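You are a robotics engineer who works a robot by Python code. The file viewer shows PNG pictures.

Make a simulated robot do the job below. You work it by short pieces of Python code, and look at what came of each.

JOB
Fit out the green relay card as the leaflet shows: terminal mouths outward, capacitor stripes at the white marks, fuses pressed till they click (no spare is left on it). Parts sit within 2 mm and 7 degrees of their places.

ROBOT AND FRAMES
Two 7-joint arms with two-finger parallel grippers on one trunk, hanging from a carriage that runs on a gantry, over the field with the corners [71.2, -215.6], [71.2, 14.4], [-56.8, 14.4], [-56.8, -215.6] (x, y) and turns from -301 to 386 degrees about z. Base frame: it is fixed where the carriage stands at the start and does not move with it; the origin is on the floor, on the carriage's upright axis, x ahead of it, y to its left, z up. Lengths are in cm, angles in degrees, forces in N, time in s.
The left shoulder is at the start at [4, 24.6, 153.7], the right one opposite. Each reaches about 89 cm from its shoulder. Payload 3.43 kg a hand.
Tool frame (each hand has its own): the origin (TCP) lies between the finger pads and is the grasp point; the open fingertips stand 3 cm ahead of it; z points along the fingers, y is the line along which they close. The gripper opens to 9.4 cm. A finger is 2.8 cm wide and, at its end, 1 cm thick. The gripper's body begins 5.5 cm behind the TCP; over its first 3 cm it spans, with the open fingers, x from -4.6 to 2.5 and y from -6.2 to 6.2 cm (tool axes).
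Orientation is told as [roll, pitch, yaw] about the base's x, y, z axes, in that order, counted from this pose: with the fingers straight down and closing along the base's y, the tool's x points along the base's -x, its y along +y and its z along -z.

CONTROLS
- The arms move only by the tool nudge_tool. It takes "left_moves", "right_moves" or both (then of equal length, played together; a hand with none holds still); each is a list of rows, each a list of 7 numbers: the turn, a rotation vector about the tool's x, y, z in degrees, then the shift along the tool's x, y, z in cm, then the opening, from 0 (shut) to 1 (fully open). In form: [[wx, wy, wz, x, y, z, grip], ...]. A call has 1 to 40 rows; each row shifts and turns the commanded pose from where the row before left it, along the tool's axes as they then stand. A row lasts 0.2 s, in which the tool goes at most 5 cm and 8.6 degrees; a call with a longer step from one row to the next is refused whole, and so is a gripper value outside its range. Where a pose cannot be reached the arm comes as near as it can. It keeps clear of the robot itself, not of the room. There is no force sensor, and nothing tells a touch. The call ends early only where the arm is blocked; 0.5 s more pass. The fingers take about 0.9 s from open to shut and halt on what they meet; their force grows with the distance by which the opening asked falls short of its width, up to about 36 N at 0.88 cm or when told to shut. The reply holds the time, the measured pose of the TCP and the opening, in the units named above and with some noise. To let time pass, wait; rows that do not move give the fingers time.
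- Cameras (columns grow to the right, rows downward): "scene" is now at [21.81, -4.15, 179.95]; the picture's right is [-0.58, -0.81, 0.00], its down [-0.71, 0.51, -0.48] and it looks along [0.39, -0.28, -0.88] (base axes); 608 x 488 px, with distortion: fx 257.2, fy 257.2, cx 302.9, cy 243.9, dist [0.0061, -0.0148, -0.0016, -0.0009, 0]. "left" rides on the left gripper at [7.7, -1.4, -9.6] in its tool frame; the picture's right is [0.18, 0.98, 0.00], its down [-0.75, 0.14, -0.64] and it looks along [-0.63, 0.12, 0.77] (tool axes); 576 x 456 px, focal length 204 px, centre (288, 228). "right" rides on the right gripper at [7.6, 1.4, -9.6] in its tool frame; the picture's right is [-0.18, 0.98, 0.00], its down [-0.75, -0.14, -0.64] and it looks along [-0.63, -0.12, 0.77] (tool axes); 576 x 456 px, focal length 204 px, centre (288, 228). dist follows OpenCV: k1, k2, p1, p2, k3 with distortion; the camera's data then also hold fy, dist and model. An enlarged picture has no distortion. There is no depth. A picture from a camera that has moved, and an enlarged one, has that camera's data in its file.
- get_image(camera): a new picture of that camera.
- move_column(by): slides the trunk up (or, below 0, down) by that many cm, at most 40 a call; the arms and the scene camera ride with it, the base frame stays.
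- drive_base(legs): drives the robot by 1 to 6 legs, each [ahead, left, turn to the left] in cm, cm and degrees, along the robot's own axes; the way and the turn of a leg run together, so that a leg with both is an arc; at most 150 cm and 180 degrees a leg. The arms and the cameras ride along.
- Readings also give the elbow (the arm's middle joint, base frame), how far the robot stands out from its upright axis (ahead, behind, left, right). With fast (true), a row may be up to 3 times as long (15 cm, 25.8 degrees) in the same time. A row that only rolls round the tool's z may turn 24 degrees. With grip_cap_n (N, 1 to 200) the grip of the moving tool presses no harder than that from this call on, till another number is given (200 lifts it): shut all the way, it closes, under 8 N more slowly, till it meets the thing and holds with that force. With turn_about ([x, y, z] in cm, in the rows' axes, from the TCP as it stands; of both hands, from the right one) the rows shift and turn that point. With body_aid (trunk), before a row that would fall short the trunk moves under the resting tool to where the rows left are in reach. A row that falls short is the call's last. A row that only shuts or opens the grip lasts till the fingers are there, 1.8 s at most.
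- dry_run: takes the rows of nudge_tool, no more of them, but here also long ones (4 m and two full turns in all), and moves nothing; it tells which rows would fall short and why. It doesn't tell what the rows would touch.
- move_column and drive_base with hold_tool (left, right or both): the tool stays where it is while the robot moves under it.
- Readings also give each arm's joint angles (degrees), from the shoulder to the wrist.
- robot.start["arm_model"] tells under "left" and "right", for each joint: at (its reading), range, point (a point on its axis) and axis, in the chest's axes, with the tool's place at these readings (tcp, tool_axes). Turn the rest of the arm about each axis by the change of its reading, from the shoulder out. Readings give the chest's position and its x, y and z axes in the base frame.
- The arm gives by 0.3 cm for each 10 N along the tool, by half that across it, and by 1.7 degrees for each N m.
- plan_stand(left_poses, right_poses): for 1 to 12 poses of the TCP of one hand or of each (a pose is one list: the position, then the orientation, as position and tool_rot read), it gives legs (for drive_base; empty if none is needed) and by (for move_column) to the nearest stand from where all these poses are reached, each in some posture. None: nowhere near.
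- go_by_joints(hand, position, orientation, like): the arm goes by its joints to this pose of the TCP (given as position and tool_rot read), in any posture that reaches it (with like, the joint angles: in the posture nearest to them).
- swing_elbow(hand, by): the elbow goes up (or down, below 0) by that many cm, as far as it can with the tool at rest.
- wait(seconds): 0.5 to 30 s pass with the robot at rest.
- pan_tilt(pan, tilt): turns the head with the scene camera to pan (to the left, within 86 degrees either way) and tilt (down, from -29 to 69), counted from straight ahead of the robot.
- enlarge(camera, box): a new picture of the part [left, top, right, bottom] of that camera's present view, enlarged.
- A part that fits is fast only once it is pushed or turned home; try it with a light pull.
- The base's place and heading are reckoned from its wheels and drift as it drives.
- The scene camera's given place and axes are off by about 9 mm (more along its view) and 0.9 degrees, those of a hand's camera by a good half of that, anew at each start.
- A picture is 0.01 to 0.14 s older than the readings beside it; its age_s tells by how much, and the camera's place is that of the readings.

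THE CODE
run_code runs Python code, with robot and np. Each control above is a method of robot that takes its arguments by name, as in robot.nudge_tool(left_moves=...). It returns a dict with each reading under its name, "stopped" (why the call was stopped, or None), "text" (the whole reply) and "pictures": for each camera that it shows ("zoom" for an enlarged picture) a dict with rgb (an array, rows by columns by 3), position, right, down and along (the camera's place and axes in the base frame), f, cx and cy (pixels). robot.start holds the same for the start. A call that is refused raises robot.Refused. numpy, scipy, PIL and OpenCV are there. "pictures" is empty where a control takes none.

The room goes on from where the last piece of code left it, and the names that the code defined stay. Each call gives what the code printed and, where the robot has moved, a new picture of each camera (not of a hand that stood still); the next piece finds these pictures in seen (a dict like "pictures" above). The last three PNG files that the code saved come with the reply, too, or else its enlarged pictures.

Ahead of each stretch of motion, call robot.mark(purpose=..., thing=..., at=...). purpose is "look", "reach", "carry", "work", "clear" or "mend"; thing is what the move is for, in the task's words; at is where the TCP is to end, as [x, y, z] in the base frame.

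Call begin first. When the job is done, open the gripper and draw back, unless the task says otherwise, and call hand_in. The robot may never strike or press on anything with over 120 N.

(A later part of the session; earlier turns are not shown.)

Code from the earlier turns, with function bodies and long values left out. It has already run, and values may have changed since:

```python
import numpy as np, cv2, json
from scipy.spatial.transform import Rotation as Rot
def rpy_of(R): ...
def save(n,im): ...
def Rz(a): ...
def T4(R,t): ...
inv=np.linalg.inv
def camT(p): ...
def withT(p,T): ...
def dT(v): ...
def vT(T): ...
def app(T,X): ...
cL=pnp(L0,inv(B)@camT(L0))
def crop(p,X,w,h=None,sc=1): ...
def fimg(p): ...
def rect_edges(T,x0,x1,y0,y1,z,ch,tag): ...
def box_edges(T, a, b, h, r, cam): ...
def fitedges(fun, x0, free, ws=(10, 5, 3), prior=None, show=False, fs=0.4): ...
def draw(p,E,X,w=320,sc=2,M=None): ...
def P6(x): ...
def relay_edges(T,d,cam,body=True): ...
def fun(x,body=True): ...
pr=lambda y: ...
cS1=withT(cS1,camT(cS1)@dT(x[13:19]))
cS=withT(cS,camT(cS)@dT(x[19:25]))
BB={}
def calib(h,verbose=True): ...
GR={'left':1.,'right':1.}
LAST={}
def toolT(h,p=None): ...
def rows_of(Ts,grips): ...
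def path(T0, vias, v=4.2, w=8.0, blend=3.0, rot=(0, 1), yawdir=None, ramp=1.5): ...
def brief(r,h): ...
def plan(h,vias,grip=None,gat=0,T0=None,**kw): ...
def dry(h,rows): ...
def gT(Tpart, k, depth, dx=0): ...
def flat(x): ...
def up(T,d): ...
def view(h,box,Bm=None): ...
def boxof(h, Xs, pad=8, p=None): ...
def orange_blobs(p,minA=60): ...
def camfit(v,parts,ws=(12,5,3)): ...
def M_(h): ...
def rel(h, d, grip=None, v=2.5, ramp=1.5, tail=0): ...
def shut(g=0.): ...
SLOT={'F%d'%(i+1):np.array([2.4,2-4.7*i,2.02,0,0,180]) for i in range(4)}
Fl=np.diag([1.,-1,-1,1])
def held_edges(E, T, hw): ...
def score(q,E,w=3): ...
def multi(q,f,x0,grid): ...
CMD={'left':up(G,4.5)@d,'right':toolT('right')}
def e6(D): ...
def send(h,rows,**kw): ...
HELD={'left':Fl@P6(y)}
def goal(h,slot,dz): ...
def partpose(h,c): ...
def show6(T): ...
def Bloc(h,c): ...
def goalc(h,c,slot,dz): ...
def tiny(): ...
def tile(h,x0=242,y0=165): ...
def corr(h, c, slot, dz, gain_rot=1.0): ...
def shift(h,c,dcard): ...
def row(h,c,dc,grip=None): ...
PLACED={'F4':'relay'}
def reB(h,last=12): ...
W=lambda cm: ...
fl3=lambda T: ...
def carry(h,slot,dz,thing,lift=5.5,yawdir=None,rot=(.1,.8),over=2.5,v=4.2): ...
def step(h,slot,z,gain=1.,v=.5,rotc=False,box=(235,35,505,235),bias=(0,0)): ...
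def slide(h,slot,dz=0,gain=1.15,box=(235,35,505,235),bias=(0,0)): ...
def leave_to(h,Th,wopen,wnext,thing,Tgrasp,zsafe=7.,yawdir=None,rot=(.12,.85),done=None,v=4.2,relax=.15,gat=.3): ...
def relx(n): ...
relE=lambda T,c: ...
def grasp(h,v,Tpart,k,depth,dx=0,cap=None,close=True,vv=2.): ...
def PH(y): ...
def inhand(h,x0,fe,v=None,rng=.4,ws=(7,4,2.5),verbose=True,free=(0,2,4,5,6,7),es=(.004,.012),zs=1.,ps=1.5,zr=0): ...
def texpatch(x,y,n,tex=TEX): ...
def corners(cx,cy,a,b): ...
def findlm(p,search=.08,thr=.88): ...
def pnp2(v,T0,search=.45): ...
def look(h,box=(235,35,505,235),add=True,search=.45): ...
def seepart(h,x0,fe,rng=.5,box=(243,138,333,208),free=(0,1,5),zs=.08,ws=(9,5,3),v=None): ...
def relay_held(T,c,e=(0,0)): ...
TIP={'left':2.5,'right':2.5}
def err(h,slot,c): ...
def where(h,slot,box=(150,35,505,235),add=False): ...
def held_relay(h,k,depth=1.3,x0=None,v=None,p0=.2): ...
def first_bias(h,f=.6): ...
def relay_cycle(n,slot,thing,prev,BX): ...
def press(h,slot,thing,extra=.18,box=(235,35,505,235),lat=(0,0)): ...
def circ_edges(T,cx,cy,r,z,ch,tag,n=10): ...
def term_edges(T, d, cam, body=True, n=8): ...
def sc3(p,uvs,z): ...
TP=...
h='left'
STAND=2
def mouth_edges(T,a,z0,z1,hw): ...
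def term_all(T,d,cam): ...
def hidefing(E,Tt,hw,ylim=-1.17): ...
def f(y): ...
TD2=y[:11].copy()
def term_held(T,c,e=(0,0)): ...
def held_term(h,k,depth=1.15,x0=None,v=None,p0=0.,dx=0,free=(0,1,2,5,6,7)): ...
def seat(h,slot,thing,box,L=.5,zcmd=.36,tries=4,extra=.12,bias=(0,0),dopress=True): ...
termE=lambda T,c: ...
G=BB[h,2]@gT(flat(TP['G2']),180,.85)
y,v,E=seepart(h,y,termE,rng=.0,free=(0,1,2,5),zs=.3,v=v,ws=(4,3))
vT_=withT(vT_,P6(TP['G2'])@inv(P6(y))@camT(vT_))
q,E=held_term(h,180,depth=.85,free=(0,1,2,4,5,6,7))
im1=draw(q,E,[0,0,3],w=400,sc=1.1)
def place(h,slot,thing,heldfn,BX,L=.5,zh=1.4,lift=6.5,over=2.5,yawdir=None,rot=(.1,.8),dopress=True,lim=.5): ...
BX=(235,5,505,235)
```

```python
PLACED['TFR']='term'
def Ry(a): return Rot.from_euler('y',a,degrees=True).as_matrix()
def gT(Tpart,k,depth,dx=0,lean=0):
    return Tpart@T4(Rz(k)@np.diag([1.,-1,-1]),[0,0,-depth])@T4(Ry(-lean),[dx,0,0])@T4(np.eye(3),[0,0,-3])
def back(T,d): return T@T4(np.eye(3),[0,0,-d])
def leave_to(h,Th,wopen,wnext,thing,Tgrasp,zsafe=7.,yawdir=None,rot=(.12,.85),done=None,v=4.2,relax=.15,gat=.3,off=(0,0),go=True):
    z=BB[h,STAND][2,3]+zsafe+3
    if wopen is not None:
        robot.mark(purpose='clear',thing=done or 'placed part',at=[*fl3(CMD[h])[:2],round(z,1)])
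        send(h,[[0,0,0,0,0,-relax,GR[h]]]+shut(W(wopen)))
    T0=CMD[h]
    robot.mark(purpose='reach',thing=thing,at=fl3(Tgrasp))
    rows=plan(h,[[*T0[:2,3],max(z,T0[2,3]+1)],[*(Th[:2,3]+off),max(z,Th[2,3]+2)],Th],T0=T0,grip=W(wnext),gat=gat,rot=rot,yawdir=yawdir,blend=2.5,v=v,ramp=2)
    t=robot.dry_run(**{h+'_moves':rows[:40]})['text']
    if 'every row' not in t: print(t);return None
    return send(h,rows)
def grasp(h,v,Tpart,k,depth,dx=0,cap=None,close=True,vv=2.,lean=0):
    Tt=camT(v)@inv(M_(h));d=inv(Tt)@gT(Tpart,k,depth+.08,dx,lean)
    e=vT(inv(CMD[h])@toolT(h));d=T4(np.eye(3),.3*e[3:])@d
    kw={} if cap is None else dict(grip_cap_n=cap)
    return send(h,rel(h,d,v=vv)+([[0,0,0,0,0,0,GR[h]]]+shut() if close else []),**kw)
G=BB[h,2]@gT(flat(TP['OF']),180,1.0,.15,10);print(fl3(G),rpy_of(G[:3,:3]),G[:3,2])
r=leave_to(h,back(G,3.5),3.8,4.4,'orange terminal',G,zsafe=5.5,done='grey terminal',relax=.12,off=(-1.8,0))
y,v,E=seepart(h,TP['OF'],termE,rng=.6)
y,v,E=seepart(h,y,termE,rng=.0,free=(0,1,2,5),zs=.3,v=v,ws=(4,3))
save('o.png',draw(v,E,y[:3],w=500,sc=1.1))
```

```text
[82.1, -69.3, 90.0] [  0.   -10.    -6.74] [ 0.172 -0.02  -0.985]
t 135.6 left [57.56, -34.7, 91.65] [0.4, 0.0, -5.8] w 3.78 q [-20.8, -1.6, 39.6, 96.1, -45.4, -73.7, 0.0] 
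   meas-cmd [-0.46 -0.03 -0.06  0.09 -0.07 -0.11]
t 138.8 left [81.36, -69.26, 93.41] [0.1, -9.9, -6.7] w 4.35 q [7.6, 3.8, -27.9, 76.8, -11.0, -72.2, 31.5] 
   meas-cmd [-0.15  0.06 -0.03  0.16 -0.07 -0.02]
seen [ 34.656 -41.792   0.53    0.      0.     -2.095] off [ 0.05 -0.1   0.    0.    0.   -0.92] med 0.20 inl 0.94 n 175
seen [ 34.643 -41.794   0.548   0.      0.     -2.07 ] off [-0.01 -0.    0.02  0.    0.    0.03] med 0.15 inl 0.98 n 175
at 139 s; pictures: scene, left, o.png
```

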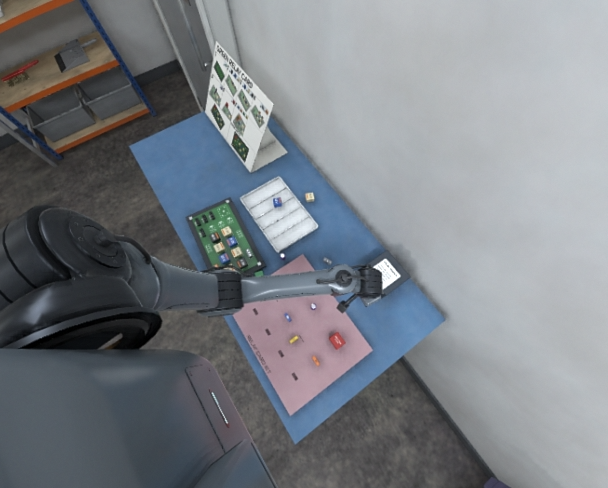

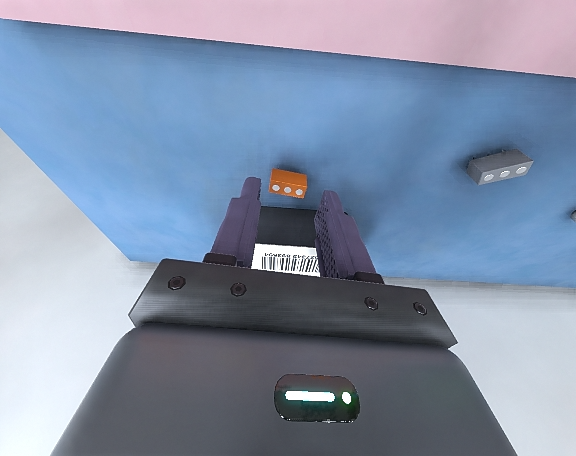

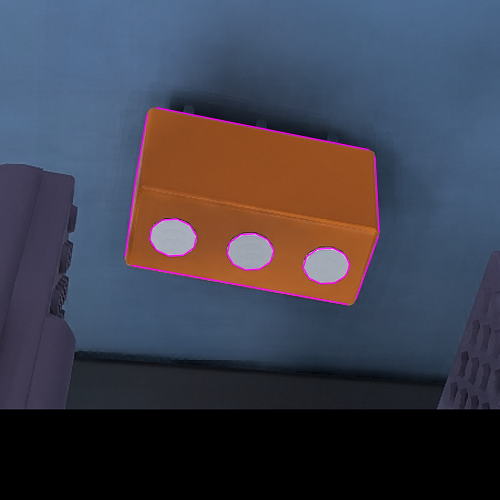

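```python
def x0of(k,depth,dx=0,lean=0):
    T=Fl@inv(gT(np.eye(4),k,depth,dx,lean));return np.r_[T[:3,3],Rot.from_matrix(T[:3,:3]).as_euler('XYZ',degrees=True)]
def carry(h,slot,dz,thing,lift=5.5,yawdir=None,rot=(.1,.8),over=2.5,v=4.2,off=(0,0),off2=(0,0)):
    Tg=goal(h,slot,dz);T0=CMD[h];z=max(Tg[2,3]+over,T0[2,3]+lift)
    robot.mark(purpose='carry',thing=thing,at=fl3(goal(h,slot,0)))
    rows=plan(h,[[*(T0[:2,3]+off),z],[*(Tg[:2,3]+off2),z],Tg],T0=T0,rot=rot,yawdir=yawdir,blend=2.5,ramp=2.5,v=v)
    t=robot.dry_run(**{h+'_moves':rows[:40]})['text']
    if 'every row' not in t: print(t);return None
    return send(h,rows)
def place(h,slot,thing,heldfn,BX,L=.5,zh=1.4,dopress=True,lim=.5,**kw):
    kw.setdefault('lift',6.5)
    r=carry(h,SLOT[slot],zh,thing,**kw)
    if r is None or r['stopped']:return False
    q,E=heldfn();c,e=where(h,SLOT[slot],box=BX,add=True);im=draw(q,E,[0,0,3],w=400,sc=1.)
    save('o.png',im)
    if abs(e[:2]).max()>lim or abs(e[5])>1.2: return False
    c,e=step(h,SLOT[slot],L+.18,gain=.85,box=BX,rotc=abs(e[5])>.7)
    c,e=step(h,SLOT[slot],L-.14,gain=.9,v=.2,box=BX)
    ok=seat(h,SLOT[slot],thing,BX,L=L,zcmd=L-.14,dopress=dopress)
    save('o.png',np.hstack([im,crop(LAST['c'],np.r_[SLOT[slot][:2],.7],500,400,1.1)]))
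    return ok
r=grasp(h,v,flat(y),180,1.0,.15,lean=10)
a=x0of(180,1.0,.15,10);print(a)
y,q,E=inhand(h,a,term_held,rng=.4,zr=.15,free=(0,1,2,4,5,6,7),es=(.02,.012));LAST['y']=y
q,E=held_term(h,180,x0=y,p0=a[4])
save('o.png',draw(q,E,[0,0,3],w=400,sc=1.))
if 2.85<r['left_width']<3.1 and abs(y[4]-a[4])<2:
    print(place(h,'TFL','orange terminal',lambda:held_term(h,180,x0=LAST['y'],p0=a[4]),(235,5,505,235),off=(-2.2,0),zh=1.7,over=3))
```

```text
t 140.5 left [82.1, -69.39, 89.77] [-0.2, -10.1, -7.6] w 2.97 q [10.6, 2.9, -29.4, 67.2, -9.9, -65.3, 30.4] 
   meas-cmd [-0.03 -0.11 -0.17  0.12 -0.16  0.08]
[  -0.321   -0.      -2.041   -0.     -10.    -180.   ]
inhand [  -0.338   -0.006   -1.942    0.05    -9.224 -180.013    0.001    0.014] med 0.12 inl 0.98 n 121
inhand [  -0.381   -0.016   -1.998    0.05   -10.    -179.911    0.004    0.013] med 0.29 inl 0.98 n 121
t 144.3 left [57.69, -25.59, 93.26] [0.1, -9.8, -5.6] w 2.97 q [-18.1, 8.4, 51.0, 86.6, -62.8, -59.3, 6.9] 
   meas-cmd [ 0.01  0.01 -0.17 -0.05 -0.12 -0.23]
inhand [  -0.343   -0.003   -1.946    0.05   -10.    -180.05     0.004    0.019] med 0.20 inl 0.96 n 121
pnp holes 19 marks 26 rms 0.142 vs predicted [ 0.11 -0.06  0.05  0.03 -0.12 -0.06]
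   part-slot [-0.188 -0.152  1.911 -0.056  0.117 -0.048]
t 145.4 left [58.01, -25.43, 91.77] [0.1, -9.9, -5.5] w 2.97 q [-18.3, 9.2, 49.0, 84.0, -58.4, -57.5, 4.2] 
   meas-cmd [-0.09  0.09 -0.13 -0.04 -0.19 -0.16]
pnp holes 13 marks 22 rms 0.114 vs predicted [-0.01  0.01 -0.06  0.15 -0.17  0.02]
   part-slot [-0.002  0.052  0.53   0.023  0.075  0.057]
t 146.0 left [57.88, -25.46, 91.64] [0.1, -9.9, -5.5] w 2.97 q [-18.3, 9.2, 48.9, 83.8, -58.2, -57.3, 4.0] 
   meas-cmd [-0.06 -0.   -0.07 -0.05 -0.12 -0.15]
pnp holes 13 marks 22 rms 0.116 vs predicted [ 0.06  0.03 -0.08  0.09 -0.14 -0.06]
   part-slot [-0.029  0.018  0.418 -0.009  0.052  0.018]
t 146.7 left [58.0, -25.39, 91.33] [0.0, -10.0, -5.6] w 2.97 q [-18.5, 9.4, 48.4, 83.1, -57.2, -56.6, 3.2] 
   meas-cmd [ 0.01 -0.09 -0.05 -0.08 -0.05 -0.13]
pnp holes 13 marks 22 rms 0.119 vs predicted [-0.01  0.01 -0.03  0.03 -0.08 -0.19]
   part-slot [-0.023  0.009  0.011 -0.037 -0.099 -0.07 ]
True
at 147 s; pictures: scene, left, o.png
```

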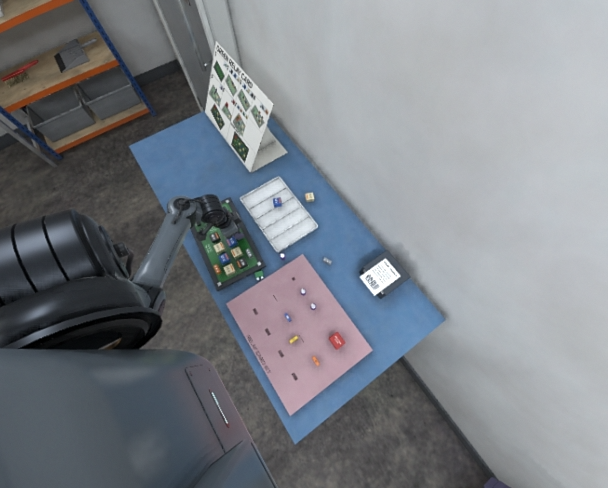

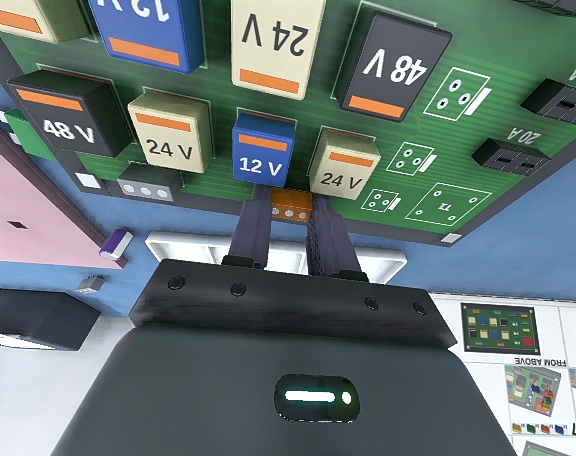

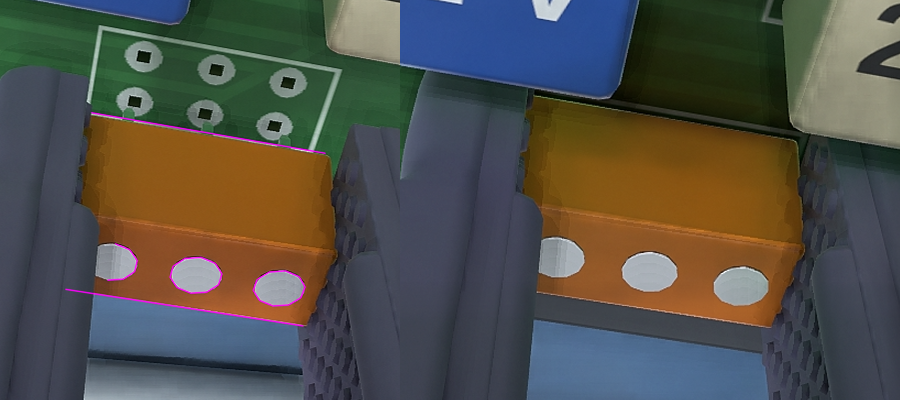

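```python
PLACED['TFL']='term'
G=BB[h,2]@gT(flat(TP['G1']),0,1.15);print(fl3(G),rpy_of(G[:3,:3]))
r=leave_to(h,back(G,3.7),3.7,4.4,'grey terminal',G,zsafe=5.5,done='orange terminal',relax=.12,rot=(.15,.88),yawdir=-1)
y,v,E=seepart(h,TP['G1'],termE,rng=.7)
y,v,E=seepart(h,y,termE,rng=.0,free=(0,1,2,5),zs=.3,v=v,ws=(4,3))
save('o.png',draw(v,E,y[:3],w=400,sc=1.1))
```

```text
[79.6, -53.1, 89.9] [   0.       0.    -155.627]
t 147.7 left [57.76, -25.39, 91.2] [0.0, -10.0, -5.6] w 3.68 q [-18.5, 9.4, 48.5, 83.0, -57.3, -56.5, 3.2] 
   meas-cmd [ 0.   -0.23 -0.07  0.05 -0.1  -0.12]
t 152.9 left [79.62, -53.18, 93.57] [-0.2, 0.0, -155.9] w 4.39 q [15.7, 20.2, -19.8, 70.5, -67.6, -64.3, -75.9] 
   meas-cmd [ 0.29 -0.03  0.25 -0.08  0.07  0.01]
seen [ 29.669 -25.941   0.53    0.      0.     30.124] off [-0.2  -0.17  0.    0.    0.    0.18] med 0.36 inl 0.71 n 262
seen [ 29.67  -25.94    0.533   0.      0.     30.123] off [ 0.  0.  0.  0.  0. -0.] med 0.36 inl 0.70 n 262
at 153 s; pictures: scene, left, o.png
```

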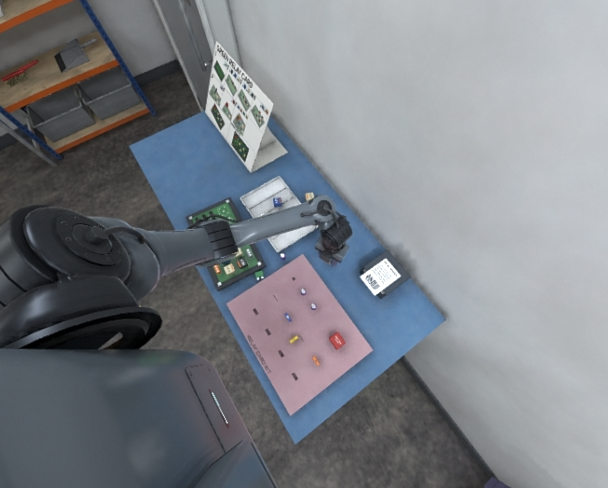

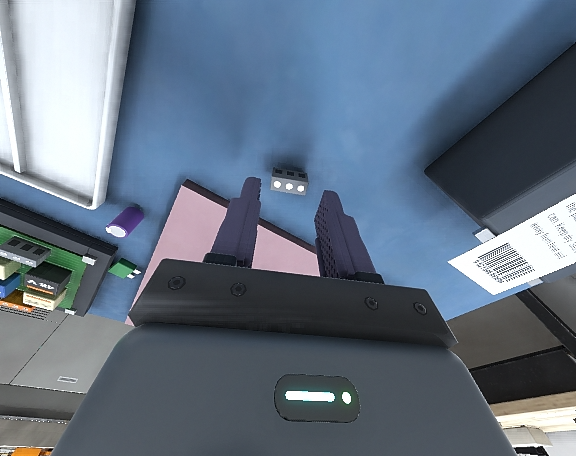

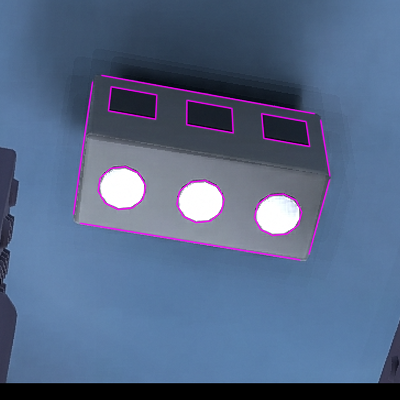

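```python
vF=view(h,[0,190,175,320]);vF=withT(vF,P6(TP['G1'])@inv(P6(y))@camT(vF))
r=grasp(h,v,flat(y),0,1.15)
q,E=held_term(h,0)
save('o.png',draw(q,E,[0,0,3],w=400,sc=1.))
if 2.85<r['left_width']<3.1:
    print(place(h,'TNL','grey terminal',lambda:held_term(h,0,x0=LAST['y']),(115,145,475,280),yawdir=1,rot=(.1,.85),lift=7,over=3))
```

```text
t 154.8 left [79.42, -53.12, 89.82] [0.1, 0.1, -155.3] w 2.96 q [16.3, 21.1, -25.9, 64.9, -56.3, -58.5, -82.5] 
   meas-cmd [ 0.09 -0.11  0.15 -0.17 -0.03  0.04]
inhand [-0.024 -0.017 -1.843  0.05   0.     0.391 -0.015  0.004] med 0.22 inl 0.93 n 235
t 160.2 left [46.13, -24.4, 92.6] [0.0, 0.2, -6.1] w 2.96 q [-47.4, 35.8, 25.3, 91.6, -54.5, -34.3, 39.3] 
   meas-cmd [ 0.1   0.01  0.34 -0.   -0.16 -0.12]
inhand [-0.014 -0.013 -1.824  0.05   0.     0.352  0.005 -0.   ] med 0.13 inl 0.94 n 241
pnp holes 5 marks 23 rms 0.131 vs predicted [-0.11  0.03 -0.16 -0.03 -0.16 -0.12]
   part-slot [-0.178 -0.228  1.551 -0.158 -0.107 -0.238]
t 161.2 left [46.15, -24.18, 91.87] [0.0, 0.2, -6.1] w 2.96 q [-46.0, 35.9, 24.1, 89.4, -53.4, -34.0, 38.0] 
   meas-cmd [ 0.1   0.    0.29  0.1  -0.15 -0.13]
pnp holes 1 marks 20 rms 0.146 vs predicted [-0.11 -0.02 -0.11  0.01 -0.13 -0.03]
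   part-slot [-0.052  0.026  0.629 -0.169 -0.117 -0.268]
t 162.1 left [46.31, -24.23, 91.56] [0.0, 0.2, -6.1] w 2.96 q [-45.5, 35.9, 23.6, 88.9, -53.0, -34.0, 37.7] 
   meas-cmd [ 0.11  0.05  0.24  0.05 -0.09 -0.13]
pnp holes 1 marks 21 rms 0.149 vs predicted [-0.14 -0.05 -0.08 -0.01 -0.17 -0.05]
   part-slot [ 0.018  0.024  0.356 -0.174 -0.107 -0.248]
t 162.8 left [46.27, -24.32, 91.09] [0.0, 0.3, -6.1] w 2.96 q [-45.0, 35.8, 23.1, 88.1, -52.4, -34.0, 37.1] 
   meas-cmd [ 0.06  0.13  0.21  0.04 -0.17 -0.09]
pnp holes 1 marks 19 rms 0.156 vs predicted [-0.16 -0.1  -0.1   0.07 -0.08 -0.13]
   part-slot [ 0.019  0.017 -0.029 -0.166 -0.054 -0.239]
True
at 163 s; pictures: scene, left, o.png
```

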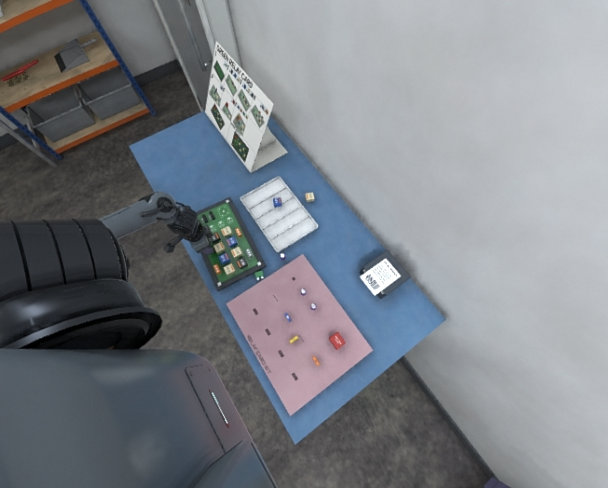

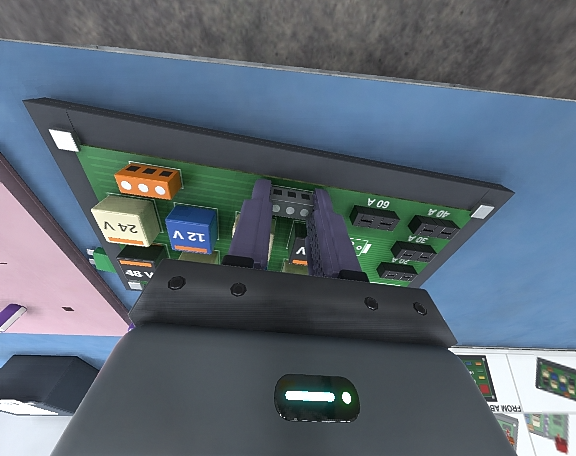

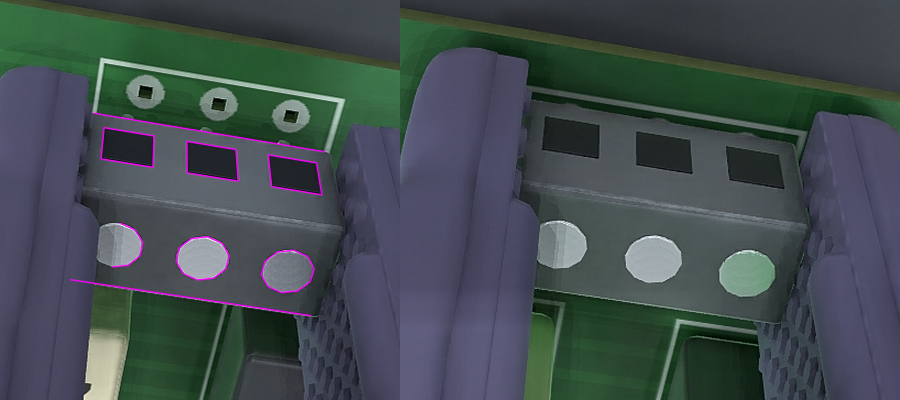

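```python
PLACED['TNL']='term';reB(h)
CP=dict(K1=np.array([16.65,-31.6,2.2,0,0,95.8]),K2=np.array([17.27,-37.57,2.2,0,0,95.8]),K3=np.array([16.41,-16.5,1.45,0,0,95.8]))
G=BB[h,2]@gT(flat(CP['K1']),90-5.8+5.8,1.5);print(fl3(G),rpy_of(G[:3,:3]))
r=leave_to(h,back(G,4),3.7,3.2,'capacitor',G,zsafe=5.5,done='grey terminal',relax=.12)
v=view(h,[243,138,333,208])
vK=view(h,[100,120,560,260])
save('o.png',np.hstack([crop(v,CP['K1'][:3]-[0,0,1],500,500,1.8),crop(vK,CP['K2'][:3]-[0,0,1],500,500,1.6),crop(vK,CP['K3'][:3]-[0,0,1.3],500,500,1.6)]))
```

```text
B [ -5.599  52.454 -24.519  87.555]
[65.9, -57.6, 91.3] [0.    0.    0.201]
t 163.7 left [46.28, -24.32, 91.09] [-0.1, 0.2, -5.7] w 3.67 q [-45.0, 35.7, 23.2, 88.1, -52.5, -34.0, 37.5] 
   meas-cmd [-0.   -0.   -0.28  0.09 -0.06 -0.16]
t 166.8 left [65.69, -57.6, 95.12] [0.4, -0.1, 0.2] w 3.19 q [5.3, 32.5, -37.1, 98.0, -75.1, -60.3, 112.5] 
   meas-cmd [-0.37 -0.03 -0.02  0.17 -0.05  0.1 ]
at 167 s; pictures: scene, left, o.png
```

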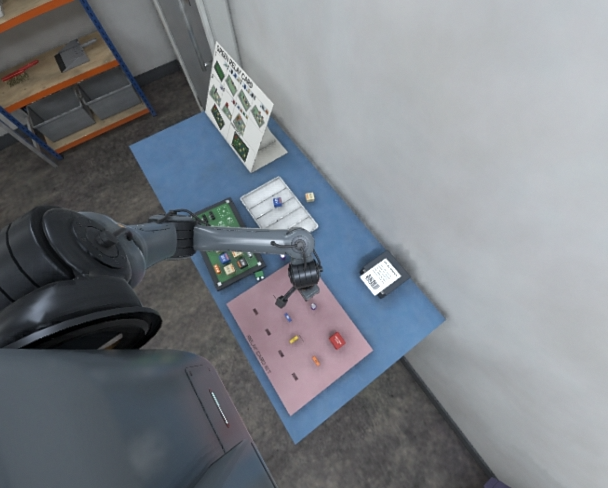

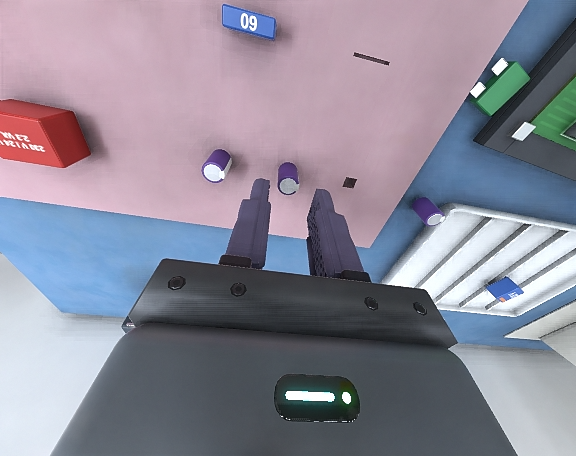

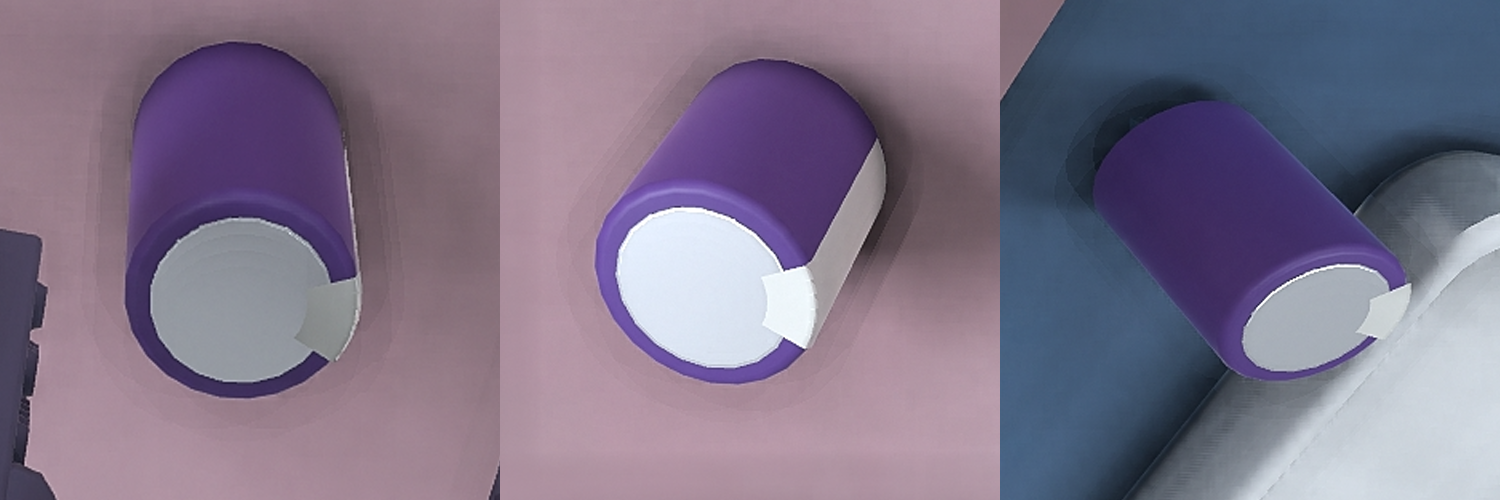

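```python
def cap_edges(T,d,cam,n=16,side=True):
    R,hh,rho,rd,zd,phi=d;c=app(inv(T),cam);E={};az=np.arctan2(c[1],c[0])
    a=np.radians(np.linspace(360-phi-12,phi+12,n+1));P=app(T,np.c_[rd*np.cos(a),rd*np.sin(a),np.full(n+1,zd)])
    for i in range(n):E['d',i]=(P[i],P[i+1],(.3,1,.3))
    def sil(angs,z,up_):
        o=[]
        for t in angs:
            rad=np.array([np.cos(t),np.sin(t),0]);p=rad*(R-rho)+[0,0,z];nn=np.cross([-np.sin(t),np.cos(t),0],c-p);nn/=np.linalg.norm(nn)
            if nn@rad<0:nn=-nn
            o.append(p+rho*nn)
        return app(T,o)
    m=10;at=az+np.radians(np.linspace(100,260,m+1));P=sil(at,-rho,1)
    instripe=lambda t:abs((np.degrees(t)+180)%360-180)<phi+12
    for i in range(m):E['t',i]=(P[i],P[i+1],'hide' if instripe(at[i]) or instripe(at[i+1]) else None)
    ab=az+np.radians(np.linspace(-70,70,m+1));P=sil(ab,-hh+rho,-1)
    for i in range(m):E['u',i]=(P[i],P[i+1],'hide' if instripe(ab[i]) or instripe(ab[i+1]) else None)
    dl=np.arccos(R/np.hypot(c[0],c[1])) if np.hypot(c[0],c[1])>R else 0
    for s in(-1,1):
        t=az+s*dl;p=np.array([R*np.cos(t),R*np.sin(t),0]);P=app(T,[p-[0,0,rho],p-[0,0,hh-rho]]);E['g',s]=(P[0],P[1],'hide' if instripe(t) or not side else None)
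        t=np.radians(s*phi);u=np.array([np.cos(t),np.sin(t),0]);P=app(T,[u*(rd+.03)+[0,0,zd],u*(R+.0)+[0,0,zd]])
        E['r',s]=(P[0],P[1],(.3,1,.3)) if s>0 else (P[1],P[0],(.3,1,.3))
    return E
CD=np.array([.85,2.7,.12,.66,.02,21]);fimg(vK);fimg(cL)
def f(y):
    q=withT(vK,T4(np.eye(3),y[6:9])@camT(vK));o=[]
    for i,ps in enumerate(((q,cS,cS1),(q,cS,cS1),(q,cS,cS1,cL))):
        T=P6(np.r_[y[9+4*i:12+4*i],0,0,y[12+4*i]])
        for p in ps:o.append((p,cap_edges(T,y[:6],p['position'],n=16 if p is q else 7)))
    return o
y=np.r_[CD,0,0,0,np.concatenate([CP[n][[0,1,2,5]] for n in CP])]
g=np.arange(-.4,.41,.08);y[6:8]=max(((sum(score(*f(np.r_[y[:6],a,b,y[8:]])[k],3) for k in(0,3,6)),a,b) for a in g for b in g))[1:]
y,inf=fitedges(f,y,[0,1,2,3,5]+list(range(6,21)),ws=(8,5,3),prior=lambda y:np.repeat([(y[2]-.12)/.05*.1,(y[11]-y[15])/.01*.1],6));print(y,inf['med'],inf['inl'])
F=f(y);save('o.png',np.hstack([draw(*F[k],y[9+4*i:12+4*i]-[0,0,1.2],w=380,sc=s_) for k,i,s_ in((0,0,1.6),(3,1,1.6),(6,2,1.6),(9,2,2.5))]));yK=y.copy()
```

```text
[  0.895   2.86    0.09    0.701   0.02   25.195   0.057   0.079  -0.018  16.62  -31.635   2.231  95.216  17.222 -37.597   2.223  95.259  16.401 -16.527
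   1.448  95.311] 0.1911957530265399 0.925984251968504
at 167 s; pictures: o.png
```

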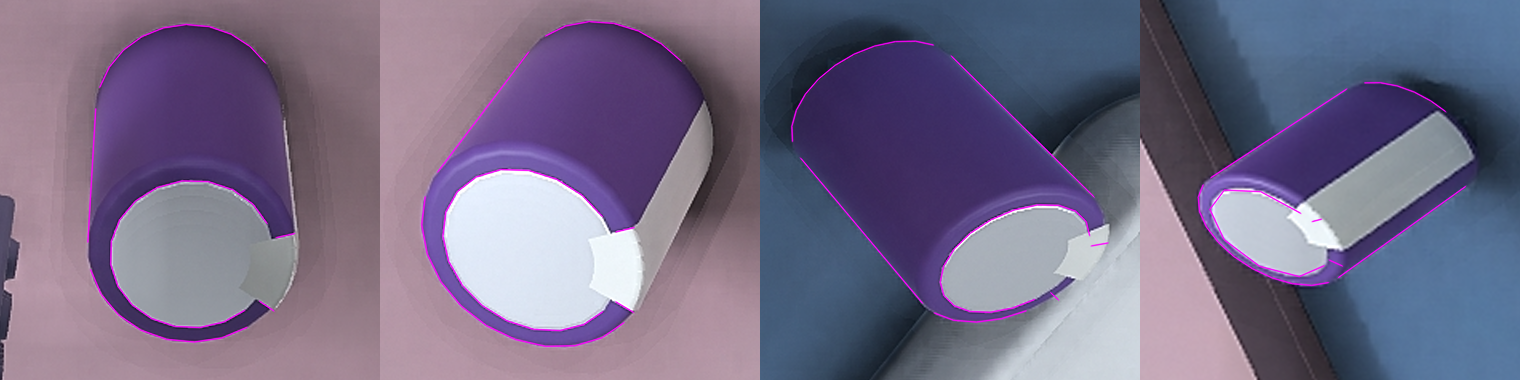

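```python
CD=np.array([.892,2.84,.09,.698,.02,25.2]);capE=lambda T,c:cap_edges(T,CD,c)
CP['K1']=np.r_[yK[9:11],2.3,0,0,95.6];CP['K2']=np.r_[yK[13:15],2.3,0,0,95.6];CP['K3']=np.r_[yK[17:19],1.53,0,0,119]
y,v,E=seepart(h,CP['K1'],capE,v=v,rng=.3);y,v,E=seepart(h,y,capE,rng=0,free=(0,1,2,5),zs=.3,v=v,ws=(4,3))
r=grasp(h,v,flat(y),90,1.55)
def cap_held(T,c,e=(0,0)):
    E=cap_edges(T,CD+[e[1],e[1],0,e[0],0,0],c,side=False)
    for k,(a,b,ch) in E.items():
        if k[0] in'tu' and max(abs(a[1]),abs(b[1]))>.62: E[k]=(a,b,'hide')
        if k[0]=='d' and min(a[1],b[1])<-.5: E[k]=(a,b,'hide')
    return E
def held_cap(h,x0,p0=0.,free=(0,1,2,5,7),first=False):
    a=np.array(x0,float);a[4]=p0
    y,q,E=inhand(h,a,cap_held,rng=.4 if first else .1,ps=.5,free=free,es=(.01,.012),zr=.15 if first else 0);HELD[h]=Fl@PH(y+COFF);LAST['y']=y;return q,E
COFF=np.zeros(6)
q,E=held_cap(h,x0of(90,1.55),first=True);q,E=held_cap(h,LAST['y'],free=(0,1,2,4,5,7));q,E=held_cap(h,LAST['y'])
save('o.png',draw(q,E,[0,0,3],w=500,sc=1.5))
```

```text
seen [ 16.535 -31.724   2.3     0.      0.     95.092] off [-0.08 -0.09  0.    0.    0.   -0.51] med 0.19 inl 0.99 n 127
seen [ 16.522 -31.728   2.328   0.      0.     95.151] off [-0.01 -0.    0.03  0.    0.    0.06] med 0.15 inl 0.98 n 127
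t 168.6 left [65.94, -57.62, 91.29] [-0.2, 0.1, -0.4] w 1.65 q [5.1, 33.0, -41.2, 92.1, -60.8, -57.5, 100.3] 
   meas-cmd [-0.1  -0.02 -0.25  0.05 -0.01 -0.02]
inhand [  0.052   0.009  -1.427   0.05    0.    -90.383   0.     -0.002] med 0.12 inl 1.00 n 105
inhand [  0.051   0.008  -1.426   0.05   -0.141 -90.338   0.     -0.004] med 0.14 inl 0.99 n 105
inhand [  0.052   0.009  -1.427   0.05    0.    -90.375   0.     -0.002] med 0.12 inl 1.00 n 105
at 169 s; pictures: scene, left, o.png
```

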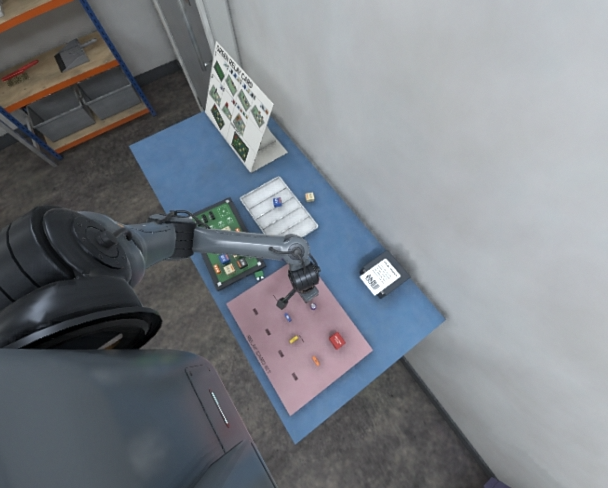

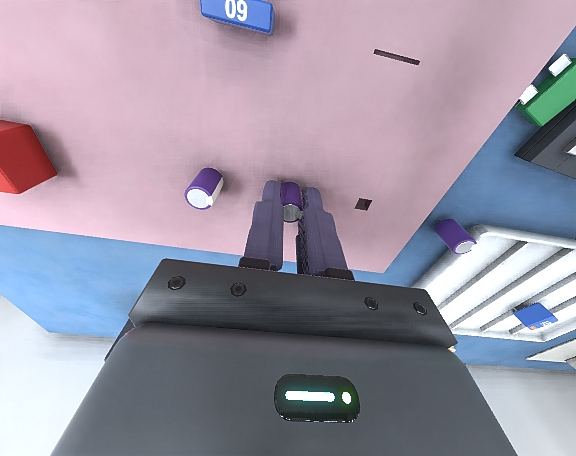

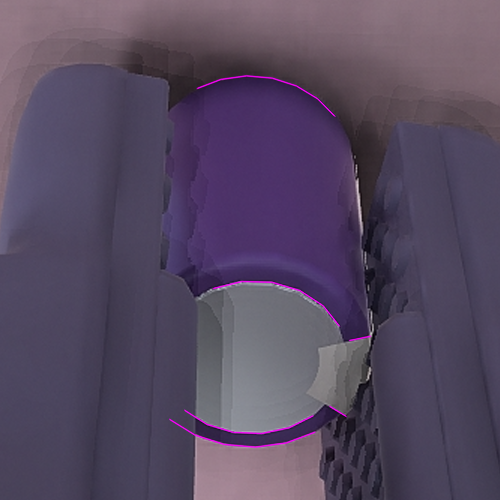

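```python
SLOT.update(C1=np.array([5.2,6.4,2.8,0,0,90]),C2=np.array([1.6,6.4,2.8,0,0,90]),C3=np.array([-2.0,6.4,2.8,0,0,90]));TIP[h]=3.3
BX=(175,35,445,235)
r=carry(h,SLOT['C1'],1.4,'capacitor',lift=5.5,over=3.2)
q,E=held_cap(h,LAST['y'],free=(0,1,2,4,5,7));q,E=held_cap(h,LAST['y']);c,e=where(h,SLOT['C1'],box=BX,add=True);im=draw(q,E,[0,0,3],w=400,sc=1.2)
if abs(e[:2]).max()<.5 and abs(e[5])<1.5:
    c,e=step(h,SLOT['C1'],.72,gain=.85,box=BX)
    c,e=step(h,SLOT['C1'],.34,gain=.9,v=.2,box=BX)
save('o.png',np.hstack([im,crop(LAST['c'],np.r_[SLOT['C1'][:2],.7],500,400,1.3)]))
```

```text
t 171.9 left [58.14, -18.75, 93.33] [0.2, 0.1, -4.9] w 1.65 q [-16.7, 69.2, -24.7, 77.0, -45.0, -11.0, 68.7] 
   meas-cmd [-0.07 -0.04 -0.26  0.19 -0.13 -0.11]
inhand [  0.081   0.014  -1.392   0.05   -0.357 -90.404   0.     -0.014] med 0.15 inl 0.99 n 104
inhand [  0.094   0.014  -1.38    0.05    0.    -90.794   0.     -0.011] med 0.20 inl 0.91 n 104
pnp holes 11 marks 25 rms 0.113 vs predicted [-0.06 -0.09 -0.12  0.09  0.04  0.02]
   part-slot [-0.188 -0.062  1.577 -0.054 -0.127 -0.126]
t 172.8 left [58.35, -18.64, 92.49] [0.2, 0.1, -4.9] w 1.65 q [-14.9, 67.5, -25.6, 74.7, -45.2, -11.3, 67.0] 
   meas-cmd [-0.09 -0.02 -0.31  0.05 -0.05 -0.18]
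pnp holes 10 marks 25 rms 0.125 vs predicted [-0.08 -0.16 -0.17  0.05 -0.12 -0.03]
   part-slot [-0.017 -0.017  0.732 -0.124 -0.147 -0.081]
t 173.7 left [58.39, -18.59, 92.44] [0.1, 0.4, -5.0] w 1.65 q [-14.3, 67.2, -25.7, 74.2, -45.6, -11.3, 66.6] 
   meas-cmd [ 0.13  0.2  -0.23  0.14 -0.07 -0.48]
pnp holes 10 marks 25 rms 0.127 vs predicted [-0.15 -0.09 -0.1   0.09 -0.04  0.02]
   part-slot [-0.019  0.041  0.66  -0.231  0.022 -0.167]
at 174 s; pictures: scene, left, o.png
```

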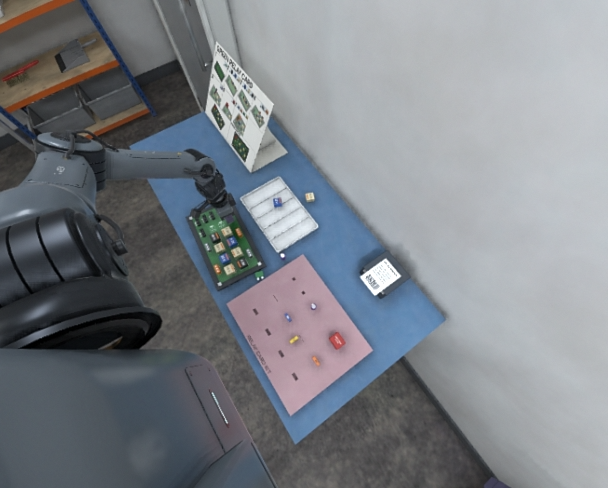

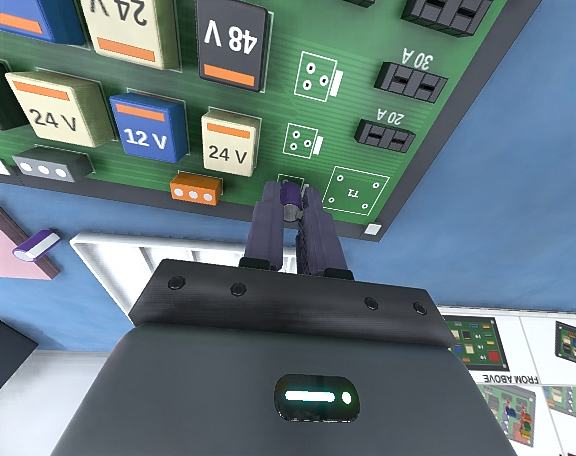

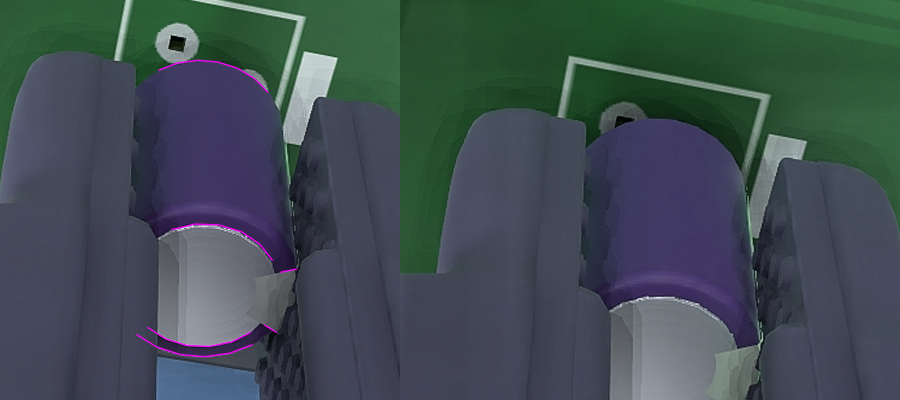

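```python
def recal(h,slot,L=.5,ref=-1.):
    e=LAST['e'];c=LAST['c'];P=partpose(h,c);d=app(P,[0,0,ref])-c['position'];d=d/d[2]*(L-e[2])
    Tt=camT(c)@inv(M_(h));HELD[h]=T4(np.eye(3),Tt[:3,:3].T@d)@HELD[h];LAST['e']=err(h,slot,c);print('recal',d,LAST['e'],show6(Fl@HELD[h]))
recal(h,SLOT['C1'],ref=-1.4)
ok=seat(h,SLOT['C1'],'capacitor',BX,zcmd=.34-.16);print(ok)
save('o.png',crop(LAST['c'],np.r_[SLOT['C1'][:2],.7],500,400,1.3))
```

```text
recal [ 0.099  0.023 -0.16 ] [ 0.08   0.064  0.5   -0.231  0.022 -0.167] [ -0.005  -0.009  -1.54   -0.001   0.05  -90.794]
t 174.4 left [58.38, -18.6, 92.44] [0.1, 0.1, -5.0] w 1.65 q [-14.8, 67.4, -25.6, 74.6, -45.2, -11.4, 66.8] 
   meas-cmd [-0.02  0.   -0.26  0.07  0.03 -0.32]
pnp holes 10 marks 25 rms 0.125 vs predicted [-0.12 -0.12 -0.1   0.06 -0.05  0.04]
   part-slot [ 0.085  0.068  0.501 -0.112 -0.148 -0.154]
t 175.1 left [58.36, -18.61, 92.45] [0.2, -0.1, -4.8] w 1.65 q [-15.1, 67.5, -25.5, 74.8, -44.8, -11.4, 66.9] 
   meas-cmd [-0.25 -0.11 -0.36 -0.04  0.15 -0.26]
pnp holes 10 marks 25 rms 0.124 vs predicted [-0.16 -0.21 -0.12  0.02 -0.07 -0.01]
   part-slot [ 0.084  0.066  0.501  0.054 -0.314 -0.103]
t 175.9 left [58.14, -18.67, 92.41] [0.3, -0.1, -4.8] w 1.65 q [-15.6, 67.6, -25.5, 75.3, -44.3, -11.5, 67.1] 
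   meas-cmd [-0.24 -0.23 -0.28 -0.03 -0.02 -0.24]
pnp holes 10 marks 24 rms 0.121 vs predicted [-0.06 -0.11 -0.11  0.14 -0.11  0.08]
   part-slot [-0.034 -0.036  0.4    0.105 -0.325 -0.125]
t 176.5 left [58.23, -18.74, 91.86] [0.4, -0.1, -5.0] w 1.65 q [-14.7, 66.7, -25.9, 74.1, -44.4, -11.7, 66.3] 
   meas-cmd [-0.25 -0.25 -0.25  0.01  0.17 -0.37]
pnp holes 10 marks 22 rms 0.127 vs predicted [-0.08 -0.06 -0.05 -0.07 -0.09  0.08]
   part-slot [-0.018 -0.023  0.031  0.19  -0.342 -0.178]
True
at 177 s; pictures: scene, left, o.png
```

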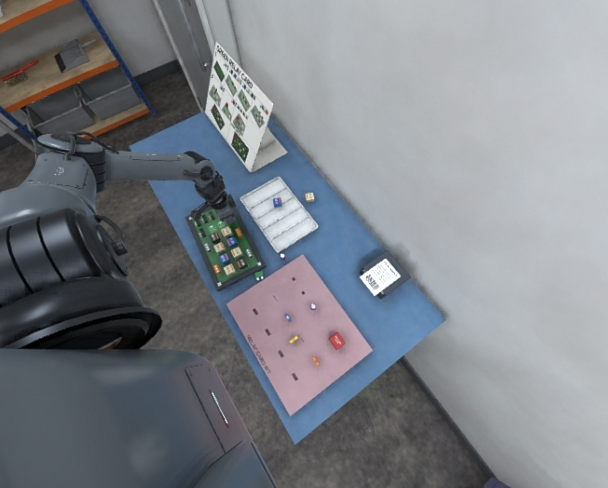

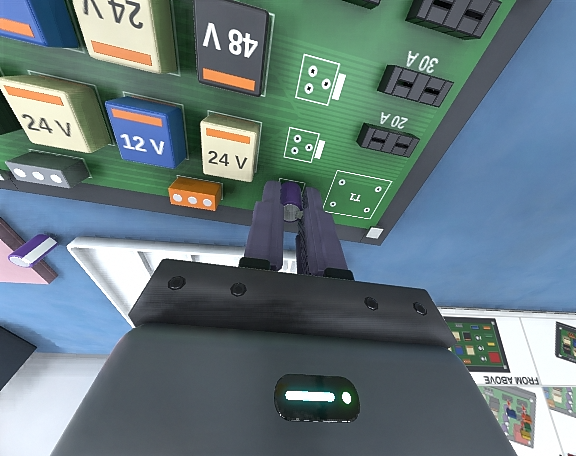

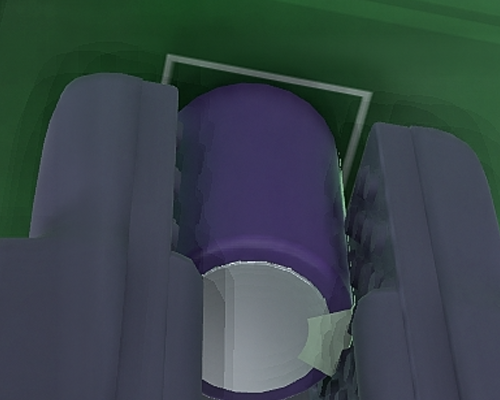

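```python
PLACED['C1']='cap'
def held_cap(h,x0,p0=0.,free=(0,1,2,5,7),first=False):
    a=np.array(x0,float);a[4]=p0
    y,q,E=inhand(h,a,cap_held,rng=.4 if first else .1,ps=.5,free=free,es=(.01,.012),zr=.15 if first else 0);LAST['y']=y
    dz=.5*(-.14+(-.01-y[1])/.153);y2=y+np.array([.62*dz,.145*dz,dz,0,0,0]);HELD[h]=Fl@PH(y2);print('   used',y2);return q,E
def seat(h,slot,thing,box,L=.5,zcmd=.36,tries=4,extra=.12,bias=(0,0),dopress=True):
    e=LAST['e'];pre=e[2]-zcmd;moved=1
    for i in range(tries):
        if e[2]<L-.075: break
        if abs(e[:2]).max()>.3: print('too far off');return False
        small=abs(e[:2]+bias).max()<.025
        dz=pre-.09 if i==0 else(0.03 if moved<.3 and not small else -.03)
        if small or e[2]>L+.07: dz=min(dz,0)-.06
        e0=e;c,e=slide(h,slot,dz=dz,gain=1.4,box=box,bias=bias);moved=np.linalg.norm((e-e0)[:2])/max(np.linalg.norm(e0[:2]),.01)
    if e[2]>=L-.075: print('NOT IN');return False
    if not dopress:return True
    c,e=press(h,slot,thing,extra=extra,box=box);return e[2]<.08
G=BB[h,2]@gT(flat(CP['K2']),90,1.55)
r=leave_to(h,back(G,4),2.4,3.2,'capacitor',G,zsafe=5.5,done='capacitor',relax=.15)
y,v,E=seepart(h,CP['K2'],capE,rng=.4);im0=draw(v,E,y[:3]-[0,0,1],w=400,sc=1.2);save('o.png',im0)
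if LAST['fit']['inl']>.85:
    r=grasp(h,v,flat(y),90,1.55)
    q,E=held_cap(h,x0of(90,1.55),first=True)
    if 1.5<r['left_width']<1.8:
        print(place(h,'C2','capacitor',lambda:held_cap(h,LAST['y']),(175,35,445,235),lift=5.5,over=3.5))
```

```text
t 177.5 left [58.18, -18.88, 91.87] [0.2, 0.0, -5.0] w 2.46 q [-15.0, 66.8, -25.9, 74.4, -44.4, -11.7, 66.4] 
   meas-cmd [-0.17  0.02 -0.19  0.04 -0.08 -0.06]
t 180.8 left [65.75, -63.54, 95.38] [0.0, 0.0, -0.3] w 3.23 q [21.0, 32.0, -60.6, 96.3, -73.3, -54.6, 129.0] 
   meas-cmd [0.   0.04 0.3  0.31 0.06 0.02]
seen [ 16.954 -37.672   2.3     0.      0.     94.991] off [-0.27 -0.07  0.    0.    0.   -0.61] med 0.22 inl 0.98 n 127
t 182.6 left [65.86, -63.64, 91.16] [0.0, 0.1, -0.3] w 1.64 q [20.1, 30.9, -63.6, 89.4, -61.2, -53.3, 118.3] 
   meas-cmd [ 0.1   0.03 -0.07 -0.01 -0.05 -0.04]
inhand [  0.152   0.01   -1.317   0.05    0.    -90.538   0.     -0.004] med 0.13 inl 1.00 n 109
   used [  0.068  -0.01   -1.451   0.05    0.    -90.538]
t 186.3 left [54.64, -18.35, 93.4] [0.2, 0.1, -5.0] w 1.64 q [-3.5, 79.4, -56.0, 82.3, -30.1, -4.1, 80.0] 
   meas-cmd [-0.14  0.13 -0.08  0.03 -0.09 -0.17]
inhand [  0.135   0.008  -1.347   0.05    0.    -90.307   0.      0.003] med 0.17 inl 0.96 n 105
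   used [  0.056  -0.011  -1.475   0.05    0.    -90.307]
pnp holes 6 marks 25 rms 0.111 vs predicted [-0.12 -0.08 -0.11  0.06  0.   -0.06]
   part-slot [-0.037 -0.044  1.61   0.043 -0.013  0.341]
t 187.1 left [54.64, -18.38, 92.46] [0.2, 0.1, -5.0] w 1.64 q [-3.1, 77.7, -56.0, 80.3, -30.3, -4.2, 78.9] 
   meas-cmd [-0.15  0.11 -0.16  0.04 -0.07 -0.08]
pnp holes 5 marks 23 rms 0.110 vs predicted [-0.09 -0.13 -0.02  0.    0.02 -0.16]
   part-slot [-0.061 -0.067  0.681  0.056 -0.003  0.323]
t 188.0 left [54.71, -18.31, 92.17] [0.2, 0.1, -5.0] w 1.64 q [-2.8, 77.0, -56.0, 79.3, -30.4, -4.0, 78.4] 
   meas-cmd [-0.14  0.02 -0.09 -0.01  0.08 -0.21]
pnp holes 5 marks 23 rms 0.114 vs predicted [-0.02 -0.05 -0.1  -0.14 -0.12 -0.07]
   part-slot [ 0.014  0.008  0.31   0.038 -0.022  0.359]
t 188.7 left [54.74, -18.46, 91.75] [0.2, 0.1, -4.9] w 1.64 q [-2.6, 76.4, -56.0, 78.5, -30.5, -4.0, 78.0] 
   meas-cmd [-0.16  0.13 -0.14  0.03 -0.12 -0.23]
pnp holes 5 marks 21 rms 0.113 vs predicted [-0.11 -0.14 -0.11  0.07 -0.04 -0.05]
   part-slot [ 0.017  0.004 -0.044  0.008 -0.011  0.363]
True
at 189 s; pictures: scene, left, o.png
```

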